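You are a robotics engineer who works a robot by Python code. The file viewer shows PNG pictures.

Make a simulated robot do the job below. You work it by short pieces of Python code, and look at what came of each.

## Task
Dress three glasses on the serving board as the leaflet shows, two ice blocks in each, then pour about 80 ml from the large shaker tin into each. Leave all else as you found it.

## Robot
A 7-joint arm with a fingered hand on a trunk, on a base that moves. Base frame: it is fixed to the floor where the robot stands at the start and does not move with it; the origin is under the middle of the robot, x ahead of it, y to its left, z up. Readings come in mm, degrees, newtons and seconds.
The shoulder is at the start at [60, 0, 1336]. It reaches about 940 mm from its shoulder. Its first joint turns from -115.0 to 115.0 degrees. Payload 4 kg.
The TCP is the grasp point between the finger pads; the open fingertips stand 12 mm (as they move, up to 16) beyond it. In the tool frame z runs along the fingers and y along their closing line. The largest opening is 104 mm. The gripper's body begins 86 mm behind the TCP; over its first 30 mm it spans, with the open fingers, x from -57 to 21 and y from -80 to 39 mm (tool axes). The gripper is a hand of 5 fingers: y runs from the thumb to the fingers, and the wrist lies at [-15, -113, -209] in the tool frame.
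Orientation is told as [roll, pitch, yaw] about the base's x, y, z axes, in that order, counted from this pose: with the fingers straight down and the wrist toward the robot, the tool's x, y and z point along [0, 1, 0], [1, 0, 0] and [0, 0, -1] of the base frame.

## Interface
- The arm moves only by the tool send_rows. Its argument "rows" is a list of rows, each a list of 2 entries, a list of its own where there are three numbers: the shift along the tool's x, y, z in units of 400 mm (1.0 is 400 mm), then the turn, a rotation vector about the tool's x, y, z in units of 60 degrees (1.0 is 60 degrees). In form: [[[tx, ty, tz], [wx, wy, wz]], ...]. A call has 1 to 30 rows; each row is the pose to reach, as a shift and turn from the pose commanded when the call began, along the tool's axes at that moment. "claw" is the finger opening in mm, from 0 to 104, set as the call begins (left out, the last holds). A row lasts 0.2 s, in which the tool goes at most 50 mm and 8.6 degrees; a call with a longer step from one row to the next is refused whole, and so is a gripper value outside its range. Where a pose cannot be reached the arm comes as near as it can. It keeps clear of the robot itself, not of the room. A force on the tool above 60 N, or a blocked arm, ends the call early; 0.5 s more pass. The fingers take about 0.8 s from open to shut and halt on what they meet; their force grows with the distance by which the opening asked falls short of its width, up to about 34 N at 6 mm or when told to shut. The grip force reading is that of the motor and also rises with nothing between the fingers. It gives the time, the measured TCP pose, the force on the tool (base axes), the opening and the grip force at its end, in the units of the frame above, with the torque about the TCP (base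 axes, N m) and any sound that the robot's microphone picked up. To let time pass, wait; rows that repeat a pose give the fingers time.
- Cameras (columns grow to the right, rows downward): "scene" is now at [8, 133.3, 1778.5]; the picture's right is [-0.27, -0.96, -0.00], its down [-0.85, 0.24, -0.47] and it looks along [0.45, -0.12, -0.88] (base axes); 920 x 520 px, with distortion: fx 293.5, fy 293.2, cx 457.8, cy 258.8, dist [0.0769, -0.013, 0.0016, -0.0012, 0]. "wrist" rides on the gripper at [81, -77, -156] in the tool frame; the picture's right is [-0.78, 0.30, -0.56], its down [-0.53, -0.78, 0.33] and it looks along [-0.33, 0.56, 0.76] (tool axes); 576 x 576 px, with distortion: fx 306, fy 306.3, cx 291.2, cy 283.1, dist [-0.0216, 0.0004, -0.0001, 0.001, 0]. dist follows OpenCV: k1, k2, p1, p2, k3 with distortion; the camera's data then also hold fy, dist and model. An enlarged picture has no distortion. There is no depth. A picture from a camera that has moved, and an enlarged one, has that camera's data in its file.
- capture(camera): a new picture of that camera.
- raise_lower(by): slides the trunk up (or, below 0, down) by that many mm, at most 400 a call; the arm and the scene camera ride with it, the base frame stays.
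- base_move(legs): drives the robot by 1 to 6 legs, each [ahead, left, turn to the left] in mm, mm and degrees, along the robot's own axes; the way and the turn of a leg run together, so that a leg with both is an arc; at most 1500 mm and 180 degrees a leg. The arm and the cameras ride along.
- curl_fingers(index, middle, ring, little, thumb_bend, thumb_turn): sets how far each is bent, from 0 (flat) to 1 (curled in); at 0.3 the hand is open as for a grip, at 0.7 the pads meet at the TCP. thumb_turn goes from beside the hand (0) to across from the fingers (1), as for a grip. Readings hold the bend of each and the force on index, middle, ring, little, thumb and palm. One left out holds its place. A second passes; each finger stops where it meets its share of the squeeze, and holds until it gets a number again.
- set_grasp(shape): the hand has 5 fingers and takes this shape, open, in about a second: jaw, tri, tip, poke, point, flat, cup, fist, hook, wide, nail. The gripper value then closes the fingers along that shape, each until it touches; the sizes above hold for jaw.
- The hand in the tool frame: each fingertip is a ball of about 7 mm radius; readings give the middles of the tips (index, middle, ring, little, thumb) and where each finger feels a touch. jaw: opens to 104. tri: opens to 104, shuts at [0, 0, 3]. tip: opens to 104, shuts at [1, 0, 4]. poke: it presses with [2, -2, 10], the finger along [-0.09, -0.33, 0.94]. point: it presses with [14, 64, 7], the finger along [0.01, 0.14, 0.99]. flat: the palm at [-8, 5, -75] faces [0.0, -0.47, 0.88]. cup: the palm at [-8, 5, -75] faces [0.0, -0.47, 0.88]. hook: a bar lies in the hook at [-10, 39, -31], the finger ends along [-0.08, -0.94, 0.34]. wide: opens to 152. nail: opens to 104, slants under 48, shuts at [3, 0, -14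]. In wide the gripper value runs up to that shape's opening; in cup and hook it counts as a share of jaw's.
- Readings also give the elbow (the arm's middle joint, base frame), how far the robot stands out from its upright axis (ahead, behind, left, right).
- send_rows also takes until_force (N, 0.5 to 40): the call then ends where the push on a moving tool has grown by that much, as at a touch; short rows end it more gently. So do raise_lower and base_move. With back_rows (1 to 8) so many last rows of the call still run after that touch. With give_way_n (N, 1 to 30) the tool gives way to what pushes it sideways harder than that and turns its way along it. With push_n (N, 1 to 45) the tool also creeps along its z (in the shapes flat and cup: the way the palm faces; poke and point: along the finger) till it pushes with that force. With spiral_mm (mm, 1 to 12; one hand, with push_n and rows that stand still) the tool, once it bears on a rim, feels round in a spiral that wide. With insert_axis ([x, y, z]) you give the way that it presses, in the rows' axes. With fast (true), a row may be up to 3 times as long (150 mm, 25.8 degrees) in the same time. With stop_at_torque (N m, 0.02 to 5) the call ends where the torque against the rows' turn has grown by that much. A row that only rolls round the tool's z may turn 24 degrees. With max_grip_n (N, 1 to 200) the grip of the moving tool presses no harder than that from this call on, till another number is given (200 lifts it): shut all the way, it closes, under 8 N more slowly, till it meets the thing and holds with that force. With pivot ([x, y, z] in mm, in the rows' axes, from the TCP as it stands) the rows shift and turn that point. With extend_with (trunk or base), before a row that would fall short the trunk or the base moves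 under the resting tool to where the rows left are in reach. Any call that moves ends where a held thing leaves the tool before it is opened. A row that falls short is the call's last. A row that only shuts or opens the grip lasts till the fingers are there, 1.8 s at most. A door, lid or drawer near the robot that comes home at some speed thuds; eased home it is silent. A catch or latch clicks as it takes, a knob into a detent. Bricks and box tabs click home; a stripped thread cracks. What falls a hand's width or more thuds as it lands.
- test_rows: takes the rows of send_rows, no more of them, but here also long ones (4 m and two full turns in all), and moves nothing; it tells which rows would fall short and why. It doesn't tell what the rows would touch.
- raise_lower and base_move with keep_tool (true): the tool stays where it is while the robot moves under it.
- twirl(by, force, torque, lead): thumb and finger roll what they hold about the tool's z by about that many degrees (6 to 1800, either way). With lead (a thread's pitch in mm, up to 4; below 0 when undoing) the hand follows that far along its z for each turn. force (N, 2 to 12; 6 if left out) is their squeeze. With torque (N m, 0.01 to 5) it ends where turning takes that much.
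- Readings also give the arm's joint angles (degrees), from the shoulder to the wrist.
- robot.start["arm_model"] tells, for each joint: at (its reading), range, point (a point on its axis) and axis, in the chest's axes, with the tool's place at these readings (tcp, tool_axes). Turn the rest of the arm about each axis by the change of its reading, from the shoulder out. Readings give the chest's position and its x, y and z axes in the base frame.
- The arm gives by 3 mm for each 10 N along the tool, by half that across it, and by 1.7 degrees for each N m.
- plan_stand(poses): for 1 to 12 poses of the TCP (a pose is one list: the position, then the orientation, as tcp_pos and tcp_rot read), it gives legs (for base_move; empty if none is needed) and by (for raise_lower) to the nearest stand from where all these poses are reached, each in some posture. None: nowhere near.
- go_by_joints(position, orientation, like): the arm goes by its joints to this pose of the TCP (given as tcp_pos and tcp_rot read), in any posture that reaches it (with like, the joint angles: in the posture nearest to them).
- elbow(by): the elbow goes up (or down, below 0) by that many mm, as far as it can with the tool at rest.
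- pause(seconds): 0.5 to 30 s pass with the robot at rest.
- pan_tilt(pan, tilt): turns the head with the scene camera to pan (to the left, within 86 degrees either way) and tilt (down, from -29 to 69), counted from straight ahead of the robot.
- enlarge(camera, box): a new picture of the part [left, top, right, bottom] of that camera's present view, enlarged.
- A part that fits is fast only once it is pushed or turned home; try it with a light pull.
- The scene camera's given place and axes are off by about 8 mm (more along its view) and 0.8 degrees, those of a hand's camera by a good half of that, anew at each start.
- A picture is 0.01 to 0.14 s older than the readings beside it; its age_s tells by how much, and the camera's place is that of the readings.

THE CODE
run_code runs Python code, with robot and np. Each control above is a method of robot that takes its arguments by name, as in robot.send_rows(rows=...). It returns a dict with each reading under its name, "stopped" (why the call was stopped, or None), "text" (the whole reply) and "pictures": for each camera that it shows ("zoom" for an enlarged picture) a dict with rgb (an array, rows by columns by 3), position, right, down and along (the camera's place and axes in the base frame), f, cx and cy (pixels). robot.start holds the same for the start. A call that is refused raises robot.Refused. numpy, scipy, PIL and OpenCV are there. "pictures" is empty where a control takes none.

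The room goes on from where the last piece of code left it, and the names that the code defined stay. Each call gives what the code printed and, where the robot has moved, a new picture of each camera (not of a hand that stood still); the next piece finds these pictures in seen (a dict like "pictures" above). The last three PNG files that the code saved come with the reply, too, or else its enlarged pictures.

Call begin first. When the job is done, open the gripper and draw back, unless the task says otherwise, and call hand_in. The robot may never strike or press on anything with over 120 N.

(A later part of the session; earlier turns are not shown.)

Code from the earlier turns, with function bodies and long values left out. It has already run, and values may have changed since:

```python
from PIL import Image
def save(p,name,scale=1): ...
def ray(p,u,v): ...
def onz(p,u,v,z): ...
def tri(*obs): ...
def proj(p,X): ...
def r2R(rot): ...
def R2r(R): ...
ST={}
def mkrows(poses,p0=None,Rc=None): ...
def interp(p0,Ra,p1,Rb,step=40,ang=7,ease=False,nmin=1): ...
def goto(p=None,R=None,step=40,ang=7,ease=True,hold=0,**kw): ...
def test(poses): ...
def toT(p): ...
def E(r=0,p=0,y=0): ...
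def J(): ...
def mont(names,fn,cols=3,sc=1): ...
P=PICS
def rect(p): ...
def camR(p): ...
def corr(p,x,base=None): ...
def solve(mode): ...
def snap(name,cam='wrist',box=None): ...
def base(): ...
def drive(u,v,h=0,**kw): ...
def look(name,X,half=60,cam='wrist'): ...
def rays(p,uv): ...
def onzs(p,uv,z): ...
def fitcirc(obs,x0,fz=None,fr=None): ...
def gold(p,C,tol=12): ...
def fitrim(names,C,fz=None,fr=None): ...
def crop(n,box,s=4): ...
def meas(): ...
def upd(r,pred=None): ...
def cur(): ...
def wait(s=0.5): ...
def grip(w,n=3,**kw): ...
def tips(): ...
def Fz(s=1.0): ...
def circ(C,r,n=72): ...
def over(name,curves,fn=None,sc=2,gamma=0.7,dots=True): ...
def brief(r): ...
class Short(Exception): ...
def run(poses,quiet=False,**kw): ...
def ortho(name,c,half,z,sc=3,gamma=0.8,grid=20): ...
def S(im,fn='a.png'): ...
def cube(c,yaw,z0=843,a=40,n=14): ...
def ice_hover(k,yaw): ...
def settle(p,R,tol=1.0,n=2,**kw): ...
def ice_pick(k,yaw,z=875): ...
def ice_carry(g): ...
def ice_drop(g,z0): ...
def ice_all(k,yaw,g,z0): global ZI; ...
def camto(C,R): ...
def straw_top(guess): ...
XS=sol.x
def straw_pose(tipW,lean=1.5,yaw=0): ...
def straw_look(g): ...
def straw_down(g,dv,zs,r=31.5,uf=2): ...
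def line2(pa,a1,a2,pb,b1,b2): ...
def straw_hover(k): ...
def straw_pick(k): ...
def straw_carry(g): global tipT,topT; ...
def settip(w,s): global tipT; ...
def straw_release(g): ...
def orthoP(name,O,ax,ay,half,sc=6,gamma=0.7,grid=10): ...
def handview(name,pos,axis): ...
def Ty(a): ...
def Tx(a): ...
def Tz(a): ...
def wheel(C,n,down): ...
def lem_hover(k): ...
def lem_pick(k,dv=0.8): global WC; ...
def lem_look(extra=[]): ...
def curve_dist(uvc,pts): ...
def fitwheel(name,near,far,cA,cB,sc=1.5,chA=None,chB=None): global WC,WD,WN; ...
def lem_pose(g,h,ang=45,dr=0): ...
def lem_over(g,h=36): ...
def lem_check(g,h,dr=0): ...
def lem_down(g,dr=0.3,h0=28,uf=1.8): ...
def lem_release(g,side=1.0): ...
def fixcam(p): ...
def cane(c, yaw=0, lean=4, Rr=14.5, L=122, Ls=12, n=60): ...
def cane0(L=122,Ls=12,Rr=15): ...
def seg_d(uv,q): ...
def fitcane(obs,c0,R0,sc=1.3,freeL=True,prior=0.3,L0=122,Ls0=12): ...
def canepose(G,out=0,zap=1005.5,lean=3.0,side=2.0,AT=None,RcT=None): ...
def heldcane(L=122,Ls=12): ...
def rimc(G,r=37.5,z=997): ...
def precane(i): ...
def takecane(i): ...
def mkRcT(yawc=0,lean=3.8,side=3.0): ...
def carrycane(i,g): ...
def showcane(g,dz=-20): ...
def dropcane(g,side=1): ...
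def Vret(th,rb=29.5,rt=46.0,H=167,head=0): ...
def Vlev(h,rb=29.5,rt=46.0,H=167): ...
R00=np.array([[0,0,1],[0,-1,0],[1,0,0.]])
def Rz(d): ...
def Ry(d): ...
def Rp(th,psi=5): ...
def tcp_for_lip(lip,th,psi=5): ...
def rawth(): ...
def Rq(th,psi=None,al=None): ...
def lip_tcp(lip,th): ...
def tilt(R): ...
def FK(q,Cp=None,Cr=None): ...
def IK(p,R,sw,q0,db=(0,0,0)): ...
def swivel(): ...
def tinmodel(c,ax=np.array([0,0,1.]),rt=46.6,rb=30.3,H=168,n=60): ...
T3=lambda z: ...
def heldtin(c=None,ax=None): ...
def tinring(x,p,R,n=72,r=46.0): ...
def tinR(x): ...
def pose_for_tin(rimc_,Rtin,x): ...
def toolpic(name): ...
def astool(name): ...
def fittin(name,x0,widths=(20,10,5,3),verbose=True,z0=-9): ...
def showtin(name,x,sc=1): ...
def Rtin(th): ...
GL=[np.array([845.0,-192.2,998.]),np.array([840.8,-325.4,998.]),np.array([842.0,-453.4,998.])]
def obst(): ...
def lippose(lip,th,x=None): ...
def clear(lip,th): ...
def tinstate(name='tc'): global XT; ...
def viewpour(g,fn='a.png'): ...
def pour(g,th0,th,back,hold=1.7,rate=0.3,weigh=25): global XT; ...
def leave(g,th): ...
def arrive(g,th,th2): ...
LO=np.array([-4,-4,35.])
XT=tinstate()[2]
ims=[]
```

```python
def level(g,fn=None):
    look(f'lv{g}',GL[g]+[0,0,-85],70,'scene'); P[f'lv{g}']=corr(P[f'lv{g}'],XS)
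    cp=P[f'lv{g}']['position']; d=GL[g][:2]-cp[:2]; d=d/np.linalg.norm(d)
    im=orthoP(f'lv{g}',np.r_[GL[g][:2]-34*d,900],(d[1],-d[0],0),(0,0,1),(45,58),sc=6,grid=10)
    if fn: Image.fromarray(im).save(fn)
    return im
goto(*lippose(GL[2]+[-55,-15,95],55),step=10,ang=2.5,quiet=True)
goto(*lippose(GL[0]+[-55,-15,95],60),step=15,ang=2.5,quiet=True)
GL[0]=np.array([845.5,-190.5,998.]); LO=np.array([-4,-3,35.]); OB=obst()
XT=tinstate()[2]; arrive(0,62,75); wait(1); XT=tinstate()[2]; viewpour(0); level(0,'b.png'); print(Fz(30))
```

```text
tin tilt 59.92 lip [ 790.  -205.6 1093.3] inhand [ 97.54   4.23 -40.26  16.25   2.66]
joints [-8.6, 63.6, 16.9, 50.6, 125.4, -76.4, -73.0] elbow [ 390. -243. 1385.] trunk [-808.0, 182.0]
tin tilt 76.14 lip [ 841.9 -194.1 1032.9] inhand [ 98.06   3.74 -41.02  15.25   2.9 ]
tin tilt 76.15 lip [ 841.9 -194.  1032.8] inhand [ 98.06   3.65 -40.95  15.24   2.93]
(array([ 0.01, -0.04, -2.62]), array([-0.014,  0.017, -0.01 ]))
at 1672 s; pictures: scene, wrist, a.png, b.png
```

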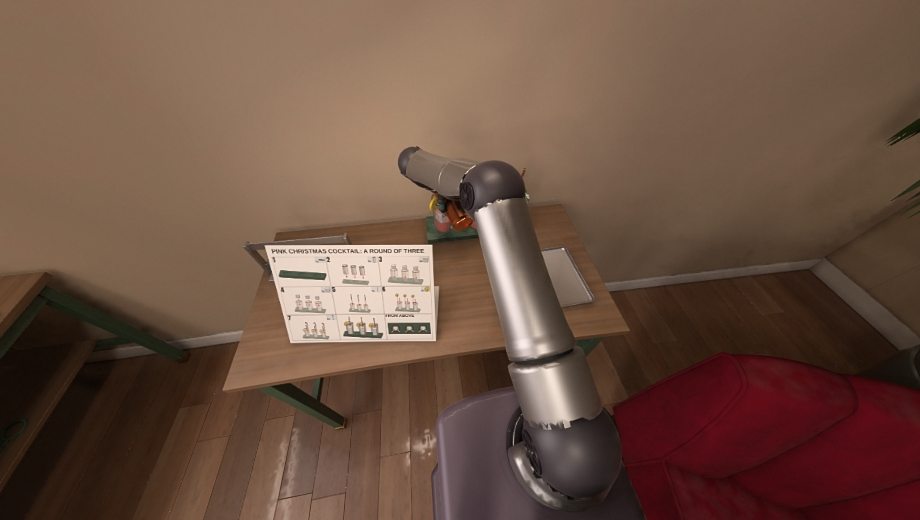

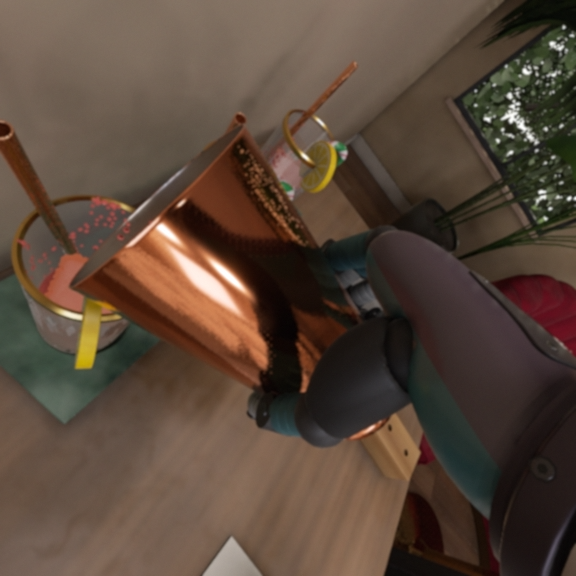

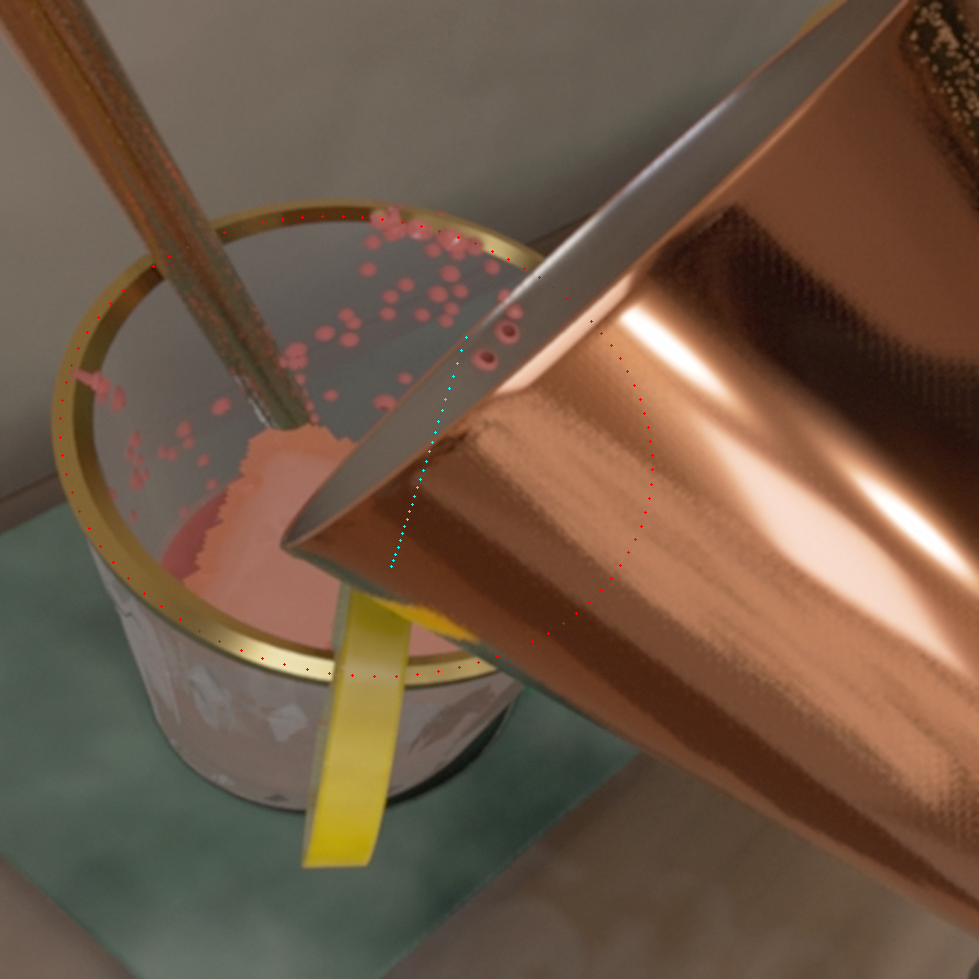

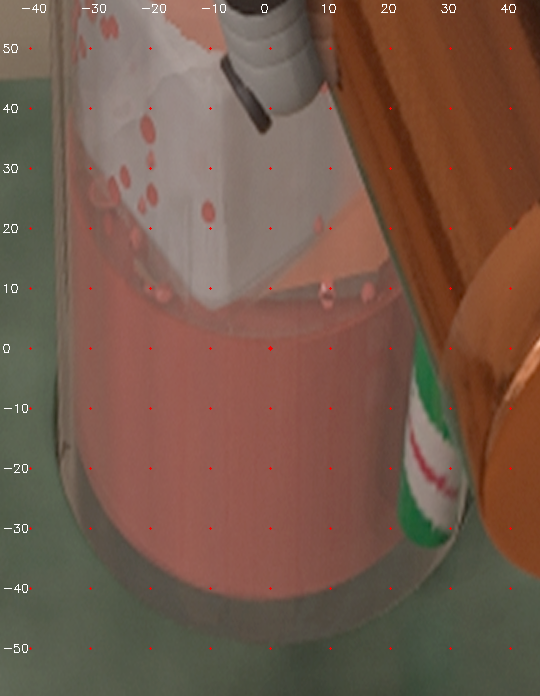

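```python
goto(*lippose(GL[0]+LO,78.2),step=3,ang=0.4,quiet=True,hold=1); wait(1); th,_,XT=tinstate()
pour(0,79.3,80.25,76,rate=0.2,weigh=30); level(0,'b.png');
```

```text
tin tilt 78.09 lip [ 841.1 -193.4 1031.9] inhand [ 97.72   3.11 -41.47  15.41   2.56]
tin tilt 80.26 lip [ 842.2 -193.7 1032.4] inhand [ 98.2    3.64 -41.34  15.33   2.94]
tin tilt 80.32 lip [ 841.9 -194.4 1032.4] inhand [ 97.95   3.67 -41.24  15.37   2.98]
held 1.3 s; weight [ 0.01 -0.04 -2.54] None
at 1711 s; pictures: scene, wrist, a.png, b.png
```

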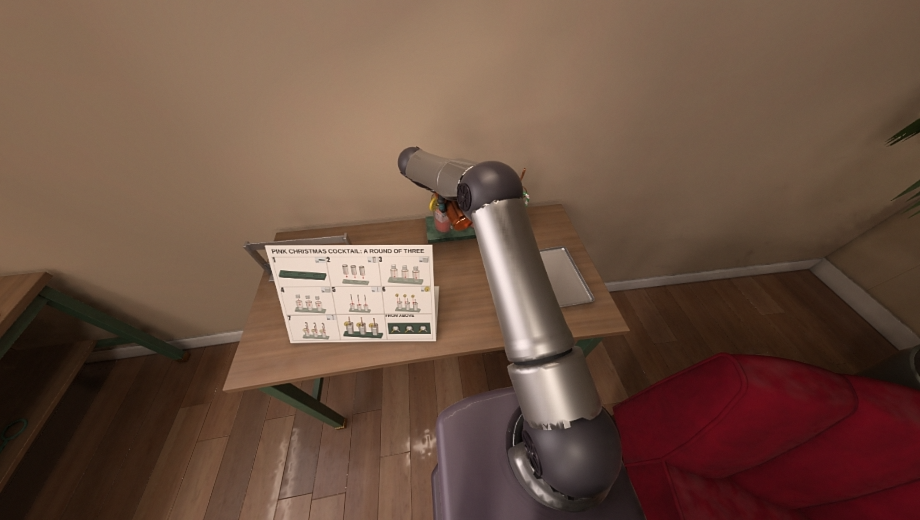

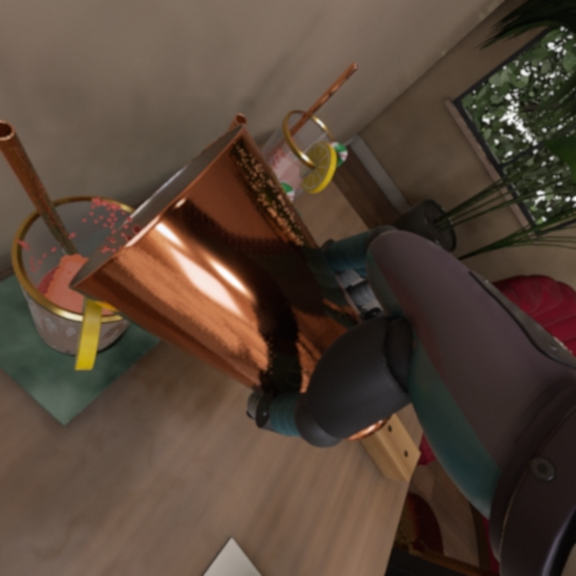

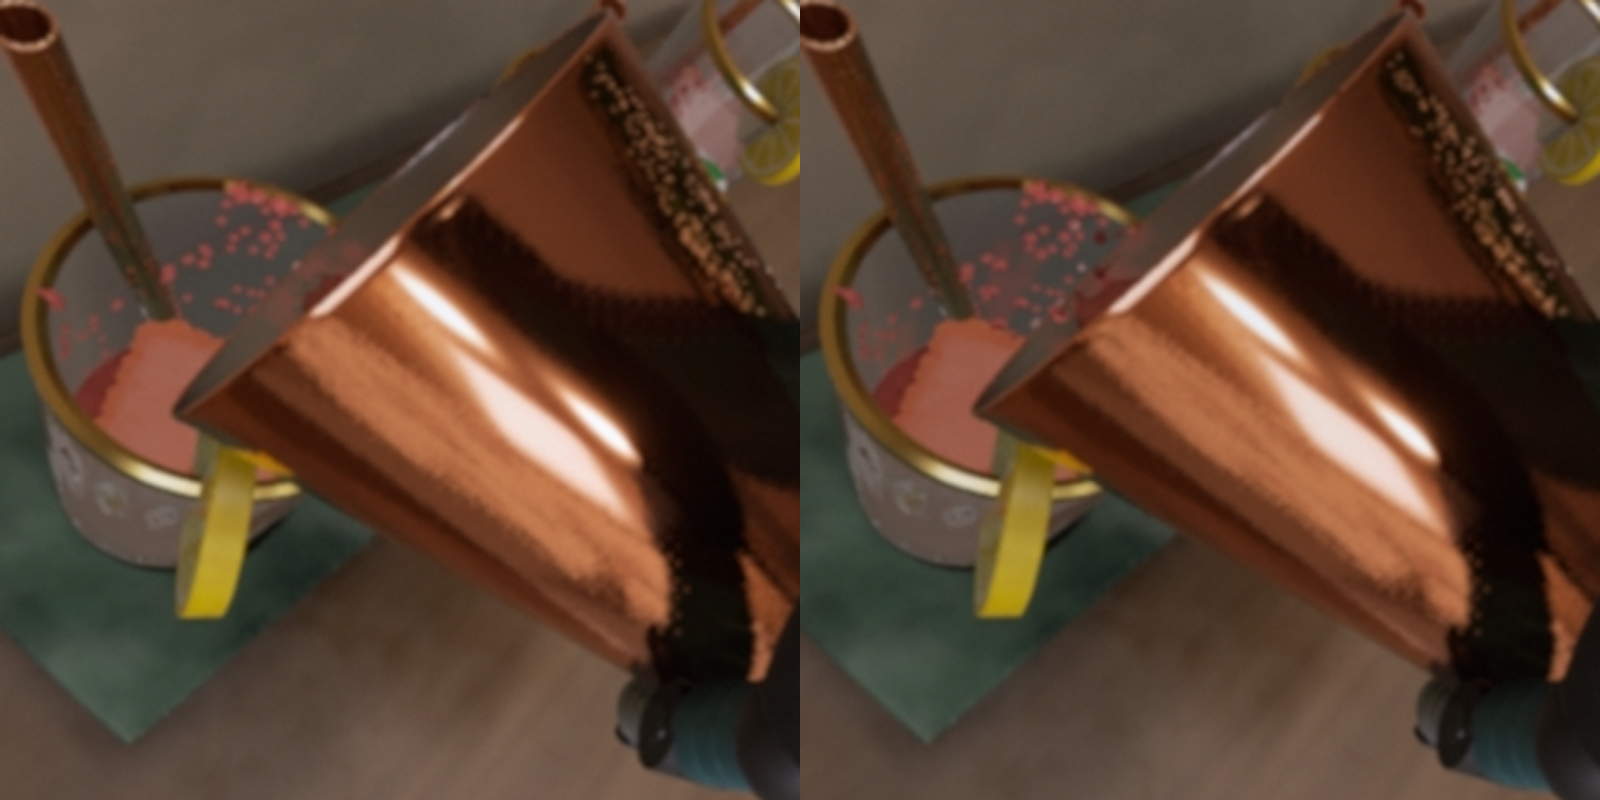

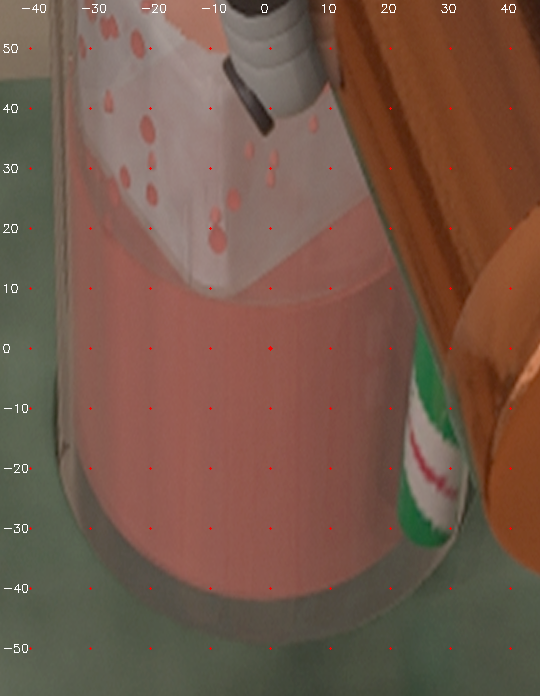

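```python
XT=tinstate()[2]
leave(0,58)
goto(*lippose([770,-345,1120],52),step=12,ang=2.5,quiet=True)
Ru=Rz(-6)@R00; TP=np.array([679.,-347.])
goto(*pose_for_tin([TP[0],TP[1],1150],Ru,XT),step=10,ang=3,quiet=True); J(); wait(0.5); XT=tinstate()[2]
goto(*pose_for_tin([TP[0],TP[1],1030],Ru,XT),step=12,ang=2,quiet=True); J(); wait(0.5); XT=tinstate()[2]; print(Fz(2))
Image.fromarray(showtin('tc',XT)).save('a.png')
```

```text
tin tilt 76.27 lip [ 841.  -193.9 1032.3] inhand [ 98.01   3.86 -40.77  15.41   2.48]
joints [-13.1, 58.8, -3.4, 100.5, 61.2, -65.6, 61.7] elbow [ 369. -223. 1410.] trunk [-808.0, 182.0]
tin tilt 1.43 lip [ 637.2 -370.3 1146.8] inhand [ 97.48   5.7  -41.76  16.9    3.2 ]
joints [-13.7, 77.6, -3.7, 88.8, 60.6, -68.6, 67.4] elbow [ 411. -209. 1303.] trunk [-808.0, 182.0]
tin tilt 0.67 lip [ 687.  -299.8 1029.3] inhand [ 96.97   4.29 -41.27  16.56   2.37]
(array([ 0.11, -0.  , -2.75]), array([ 0.016, -0.062,  0.02 ]))
at 1735 s; pictures: scene, wrist, a.png
```

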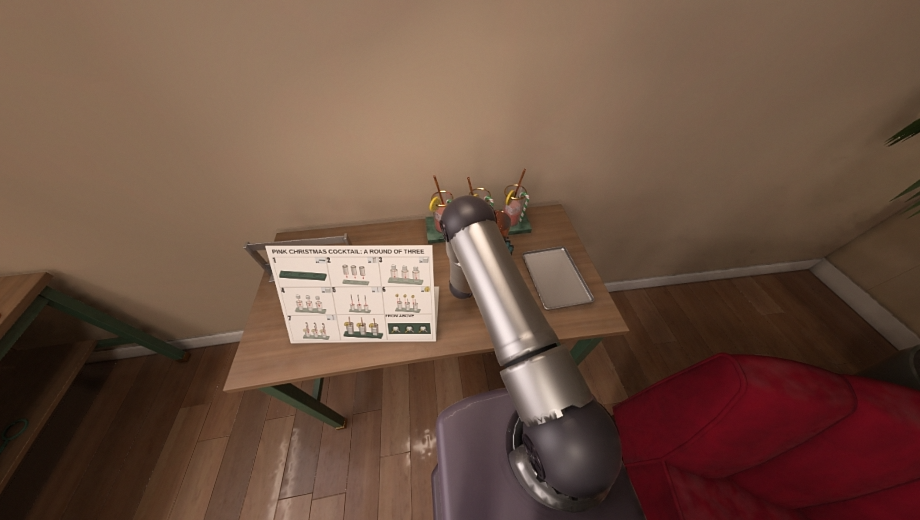

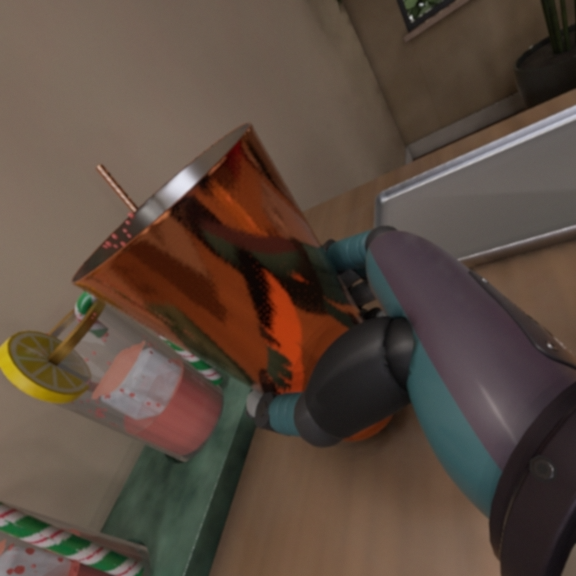

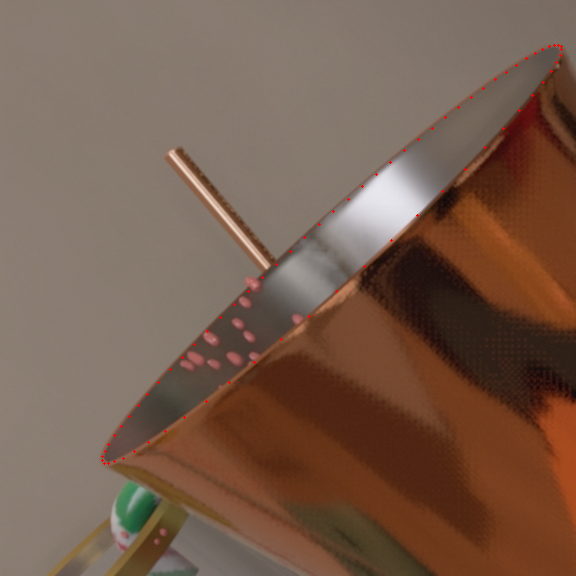

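```python
xs=XT.copy(); xs[4]-=0.5; xs[3]+=0.2
pa,Ra=pose_for_tin([TP[0],TP[1],1015],Ru,xs); goto(pa,Ra,step=4,quiet=True); settle(pa,Ra); print(Fz(0.5))
r=goto(pa-[0,0,8],Ra,step=1,ease=False,until_force=2.2); F=Fz(1)[0]; print(F,cur()[0]-pa)
for i in range(3):
    if F[2]<-0.8:
        p,R=cur(); run([(p-[0,0,0.6],R)]*2,quiet=True); F=Fz(1)[0]; print(F)
if F[2]>-1.0:
    grip(0,3,max_grip_n=6); grip(82,3); grip(104,3); print(Fz(1),ST['finger forces']); th,_,x=tinstate(); p,R=meas(); print(p+R@x[:3])
```

```text
(array([ 0.16, -0.33, -2.63]), array([-0.007, -0.041,  0.03 ]))
pos [ 690.7 -346.8  905.8] rot [ 73.3  -1.9 -95.7] F [ 0.6 -1.1  0.5] w 54.0 ff 29.8 STOP stopped in row 8: the force on the tool changed by as much as was asked; the commanded pose now lies on the ro ['touch: [[6.2, 36.7, -3.9], [-11.8, 33.9, 2.1], [-27.6, 33.8, -0.8], -, [0.2, -35.2, -5.5]]']
[ 0.28  0.11 -0.69] [ 0.12906846  0.39944596 -4.36515689]
pos [ 690.6 -346.9  905.8] rot [ 73.3  -1.9 -95.7] F [-0.1 -0.9 -1. ] w 62.6 ff 6.5  ['mean force: [-0.2, -0.19, -1.14]', 'touch: [[6.1, 35.5, -4.7], [-12.3, 33.4, 3.1], [-26.6, 31.6, -0.6], -, [1.2, -37.1, -6.2]]']
   tips [[6.2, 37.2, 3.8], [-11.8, 36.7, 3.3], [-27.9, 38.0, -0.7], [-41.9, 42.7, -11.5], [1.4, -39.5, 3.1]] ff [5.6, 4.1, 0.8, 0.0, 10.3, 0.0]
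pos [ 690.6 -346.9  906. ] rot [ 73.3  -1.9 -95.7] F [ 0.4 -0.6 -0.2] w 83.9 ff 0.1  ['mean force: [-0.03, -0.29, -0.11]']
   tips [[5.4, 48.4, 3.7], [-10.8, 48.2, 3.9], [-28.5, 48.1, 1.6], [-41.9, 49.0, -14.3], [-0.4, -51.1, 2.9]] ff [0.1, 0.0, 0.1, 0.0, 0.0, 0.0]
pos [ 690.6 -346.9  906. ] rot [ 73.3  -1.8 -95.7] F [0.7 0.  1. ] w 95.9 ff 0.1  ['mean force: [-0.09, -0.05, 0.02]']
   tips [[6.1, 58.0, 2.5], [-10.6, 58.7, 3.3], [-28.3, 58.9, 1.2], [-43.4, 55.8, -18.8], [0.0, -58.2, 2.0]] ff [0.0, 0.0, 0.0, 0.1, 0.0, 0.0]
(array([-0.26,  0.15, -0.07]), array([-0.017, -0.014, -0.02 ])) [0.1, 0.0, 0.1, 0.0, 0.0, 0.0]
tin tilt 0.34 lip [ 703.2 -384.6 1010.6] inhand [ 97.1    2.56 -40.66  16.49   2.1 ]
[ 679.67010757 -345.04256367 1010.82195805]
at 1750 s; pictures: scene, wrist, 1522_zoom.png
```

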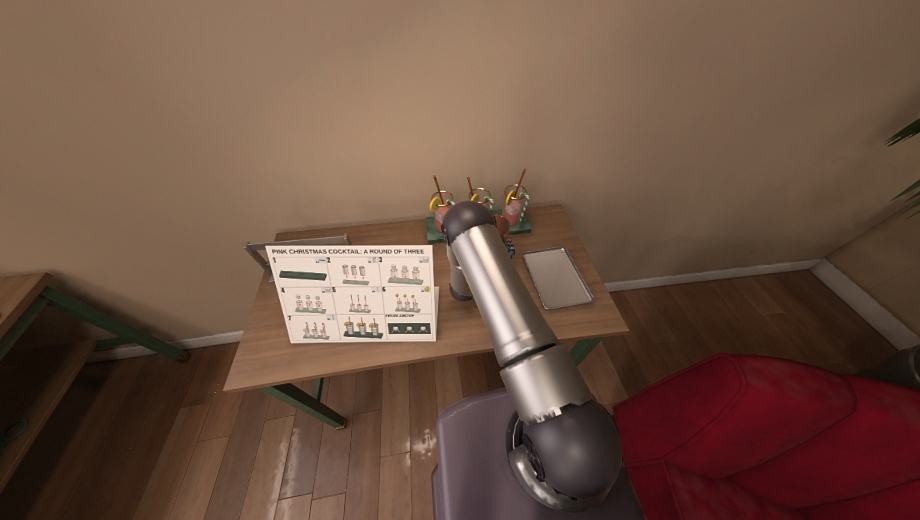

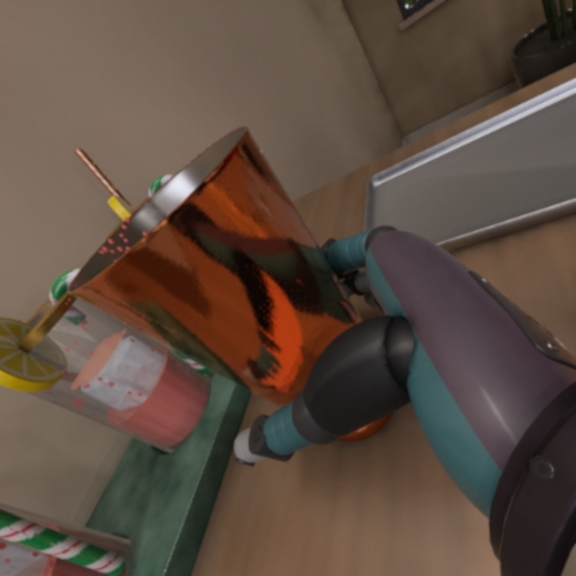

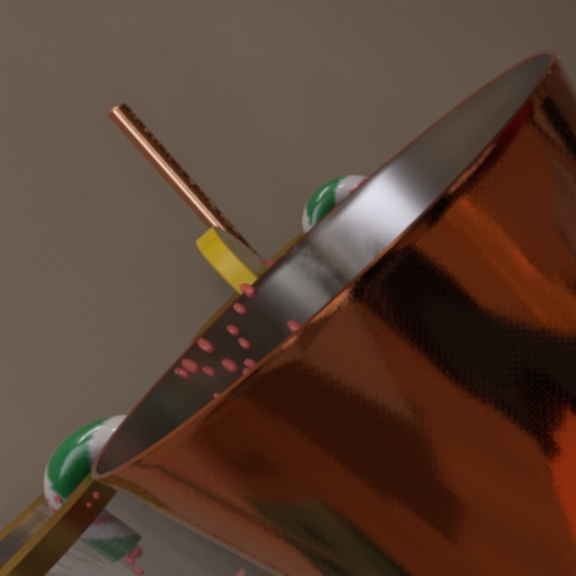

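```python
p,R=cur()
for q in [(660,-344,928),(595,-338,965)]:
    r=goto(q,R,step=8,until_force=2.5,quiet=True); print(ST['finger forces'])
    if r['stopped']: break
else:
    goto([585,-350,1150],R,step=25,quiet=True); J()
    goto([640,-400,1180],Rq(50,0,15),quiet=True)
    Rv=Rq(88,0,25); pv=camto([790,-230,1330],Rv); print(pv,test([(pv,Rv)])[:80])
    goto(pv,Rv,quiet=True); wait(0.6); J()
    snap('f0'); look('f1',[860,-230,930],130)
    Image.fromarray(over('f1',[],sc=1.8)).save('a.png')
```

```text
[0.0, 0.0, 0.0, 0.0, 0.0, 0.0]
[0.1, 0.0, 0.0, 0.1, 0.0, 0.0]
joints [-15.1, 34.2, -2.0, 125.0, 63.6, -66.6, 60.0] elbow [ 271. -240. 1518.] trunk [-810.0, 180.0]
[ 754.34650532 -332.75685009 1171.37534151] every row is in reach
fingertips at the last pose, as now bent (base frame): [[8
joints [0.3, 49.7, 10.9, 53.4, 134.1, -68.8, -94.3] elbow [ 347. -291. 1457.] trunk [-810.0, 180.0]
at 1767 s; pictures: scene, wrist, a.png
```

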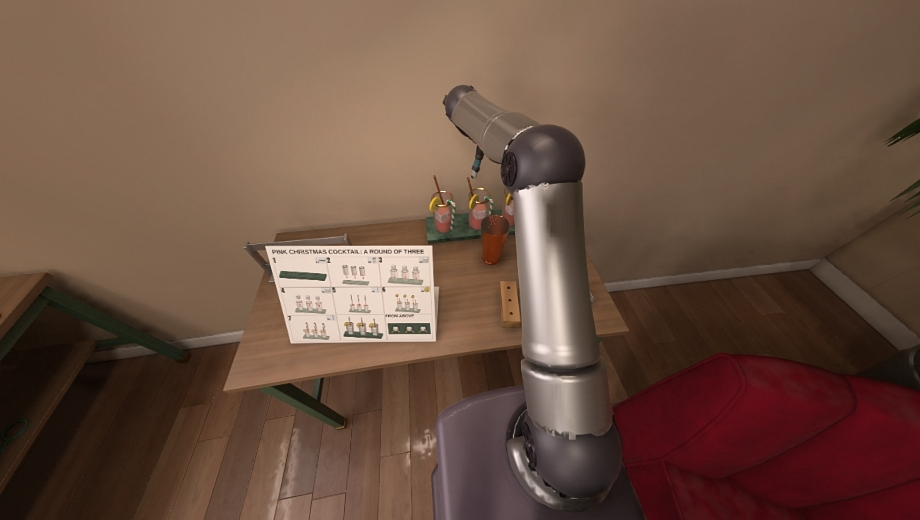

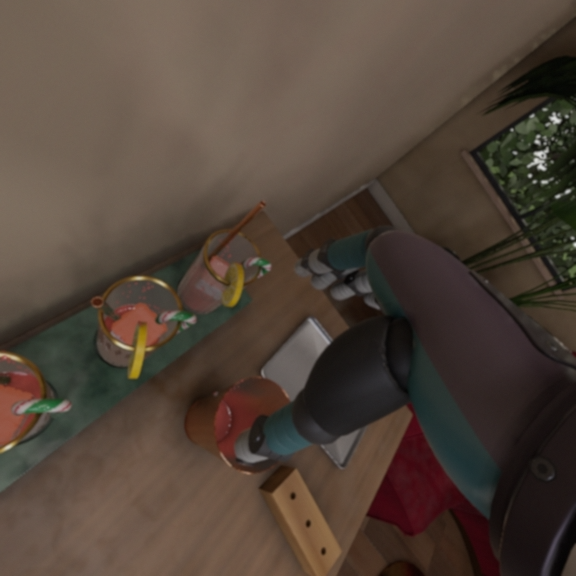

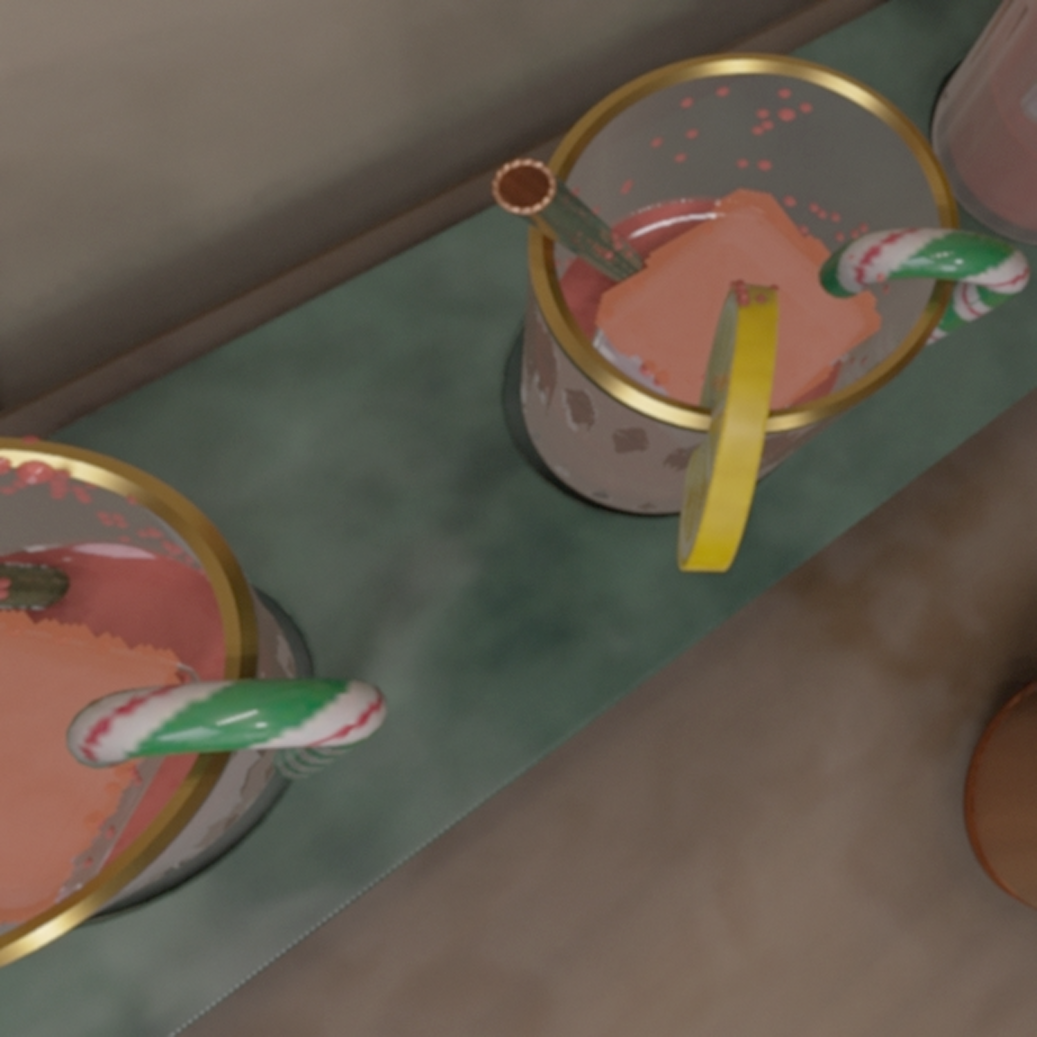

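```python
ims=[]
Rv=Rq(80,0,25)
for g in range(3):
    pv=camto([GL[g][0]-25,GL[g][1]+15,1300],Rv)
    t=test([(pv,Rv)]); print(pv,t[:60])
    if not t.startswith('every'): continue
    goto(pv,Rv,quiet=True); wait(0.6); look(f'ft{g}',GL[g]+[0,0,0],95)
    ims.append(ortho(f'ft{g}',GL[g][:2],72,998,sc=4,grid=20))
J(); Image.fromarray(np.hstack(ims)).save('a.png')
```

```text
[ 805.52245081 -268.61549837 1132.37810051] every row is in reach
fingertips at the last pose, as now be
[ 801.32245081 -401.51549837 1132.37810051] every row is in reach
fingertips at the last pose, as now be
[ 802.32245081 -530.31549837 1132.37810051] every row is in reach
fingertips at the last pose, as now be
joints [18.9, 60.4, 12.9, 41.4, 137.7, -53.1, -108.7] elbow [ 368. -387. 1404.] trunk [-810.0, 180.0]
at 1779 s; pictures: scene, wrist, a.png
```

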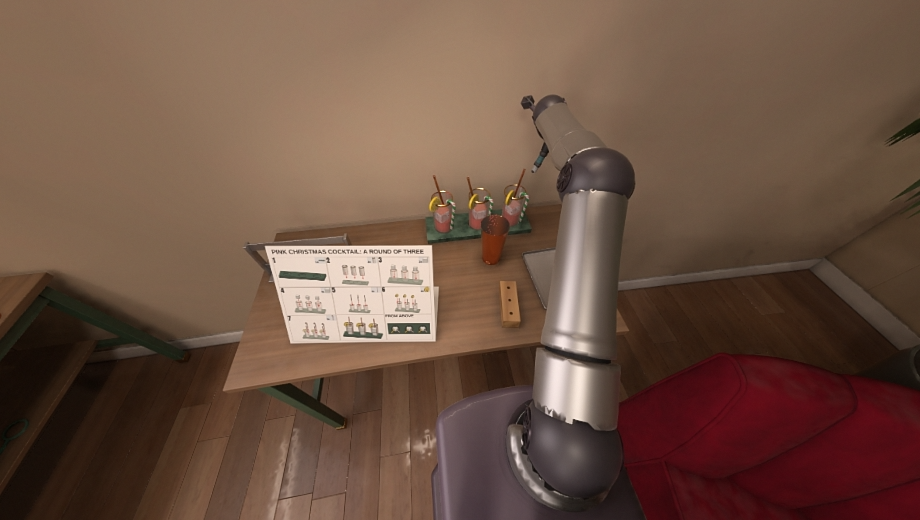

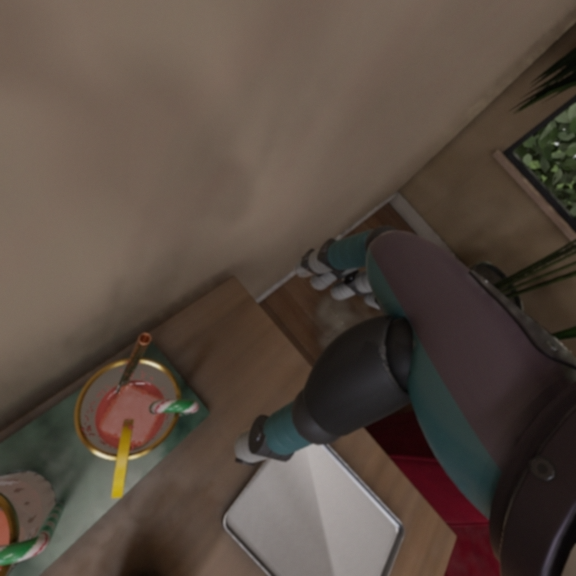

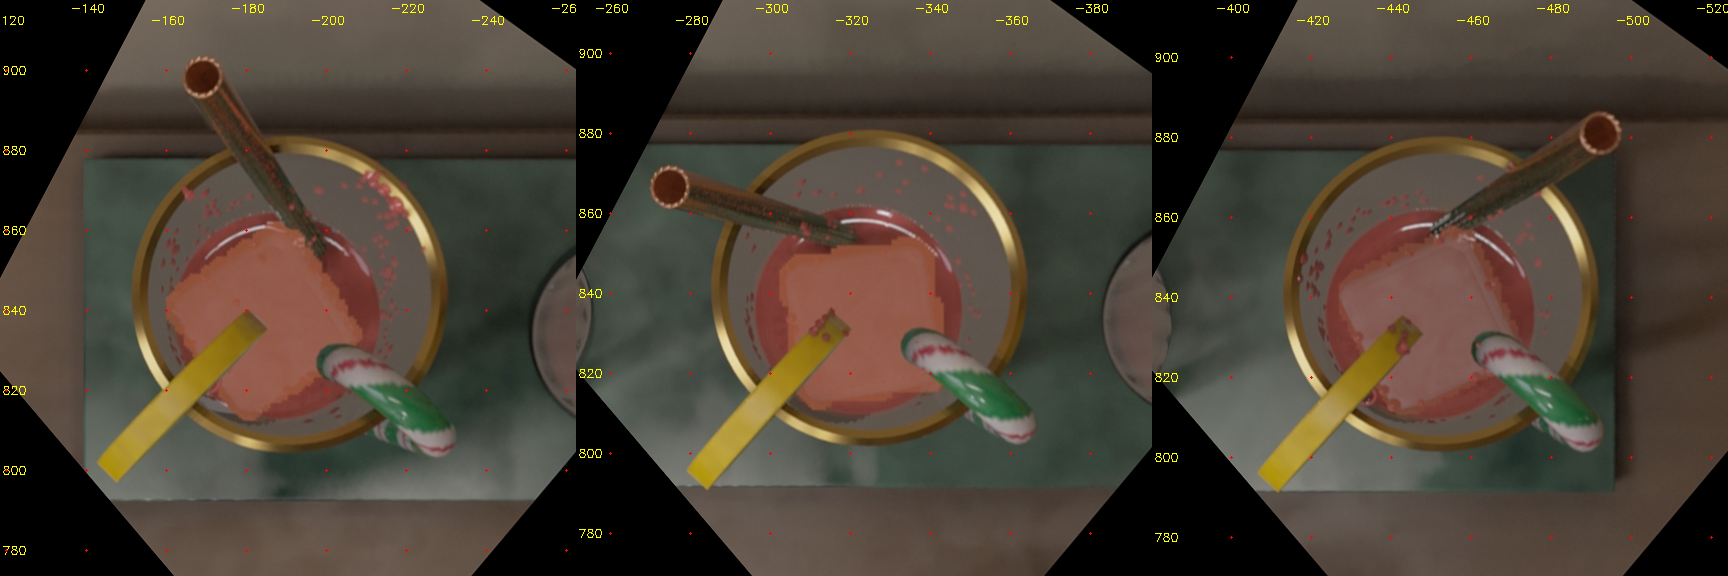

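```python
goto([700,-560,1200],Rq(75,0,10),quiet=True); goto([480,-640,1250],Rq(70,0,-20),quiet=True); J(); wait(2)
look('fin',[780,-320,930],230,'scene'); Image.fromarray(over('fin',[],sc=1.5)).save('a.png')
Image.fromarray(np.hstack([level(g) for g in range(3)])).save('b.png')
p=snap('fs','scene'); P['fs']=corr(P['fs'],XS)
ref=[np.linspace([539,-138,1105],[600,279,1105],30),np.linspace([389,-116,840],[449,301,840],30),np.linspace([720.1,133,989.7],[724.8,412,989.7],20)]+tinmodel([674,-331,1011],H=171)[:1]
Image.fromarray(over('fs',ref,sc=2.5)[350:950,500:1700]).save('c.png'); print(ST.get('heard'),ST['gripper_width'])
```

```text
joints [28.5, 14.9, -2.7, 95.7, 137.2, -51.4, -71.7] elbow [ 160. -334. 1564.] trunk [-810.0, 180.0]
None 95.9
at 1793 s; pictures: scene, wrist, a.png, b.png, c.png
```

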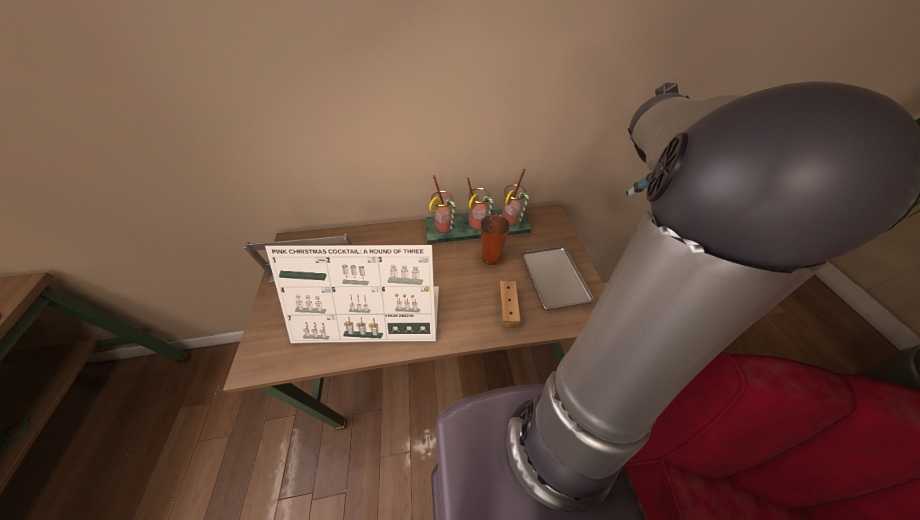

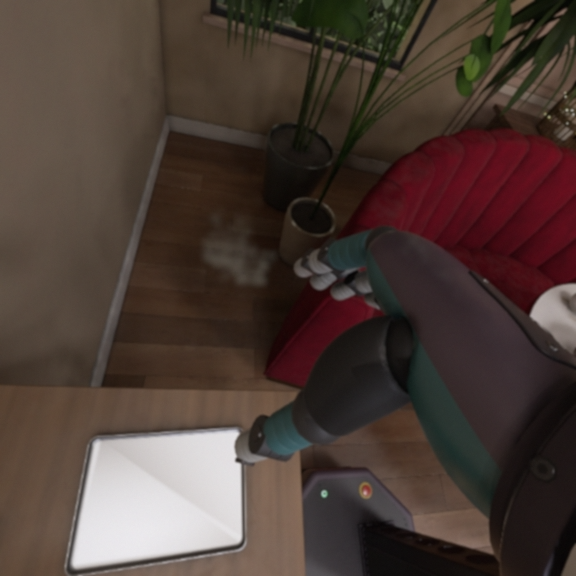

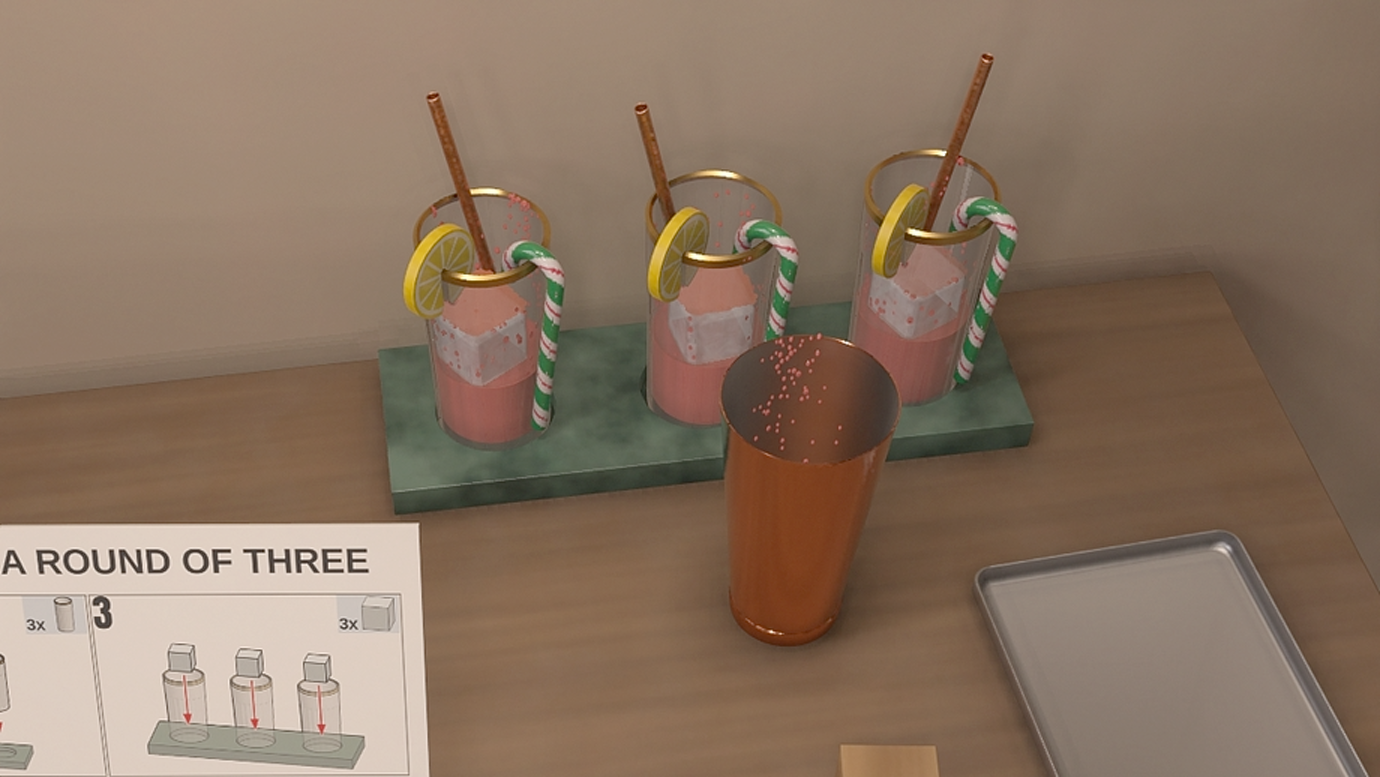

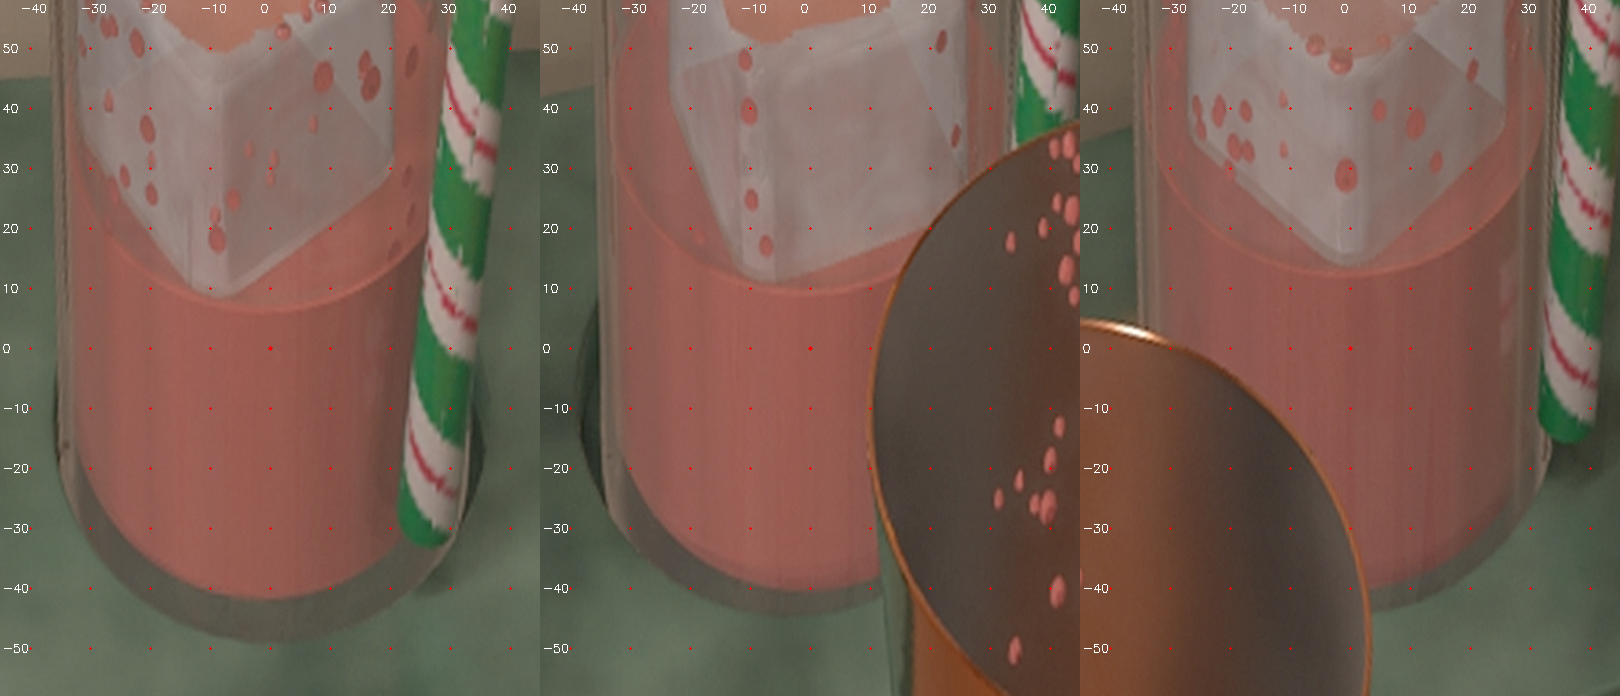

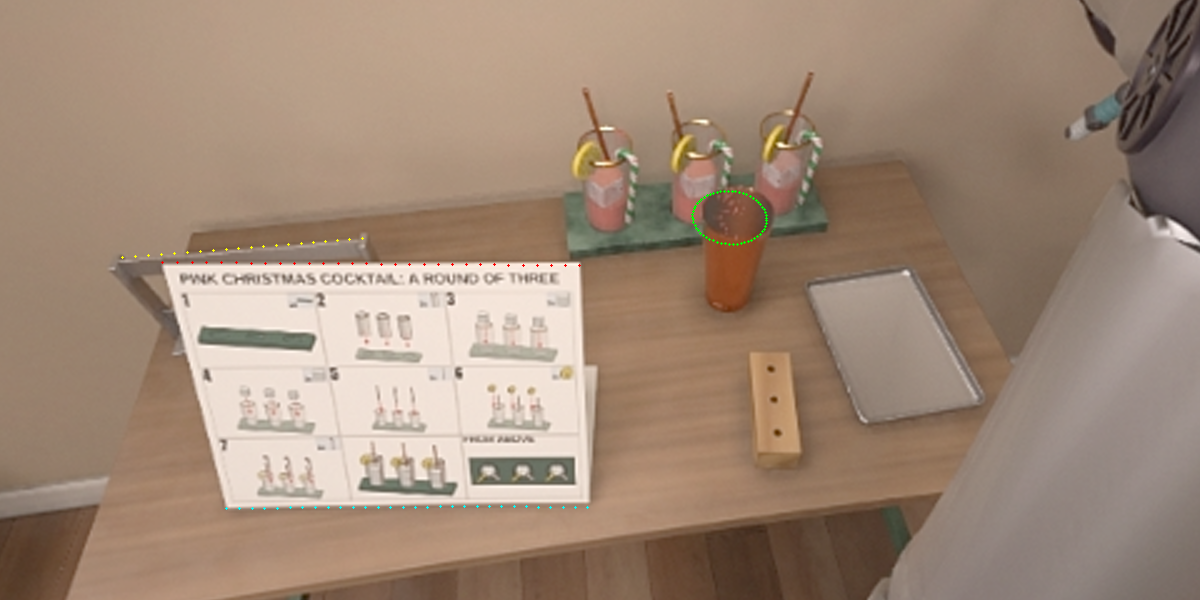

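Request:
hand_in()

```text
Handed in.
```

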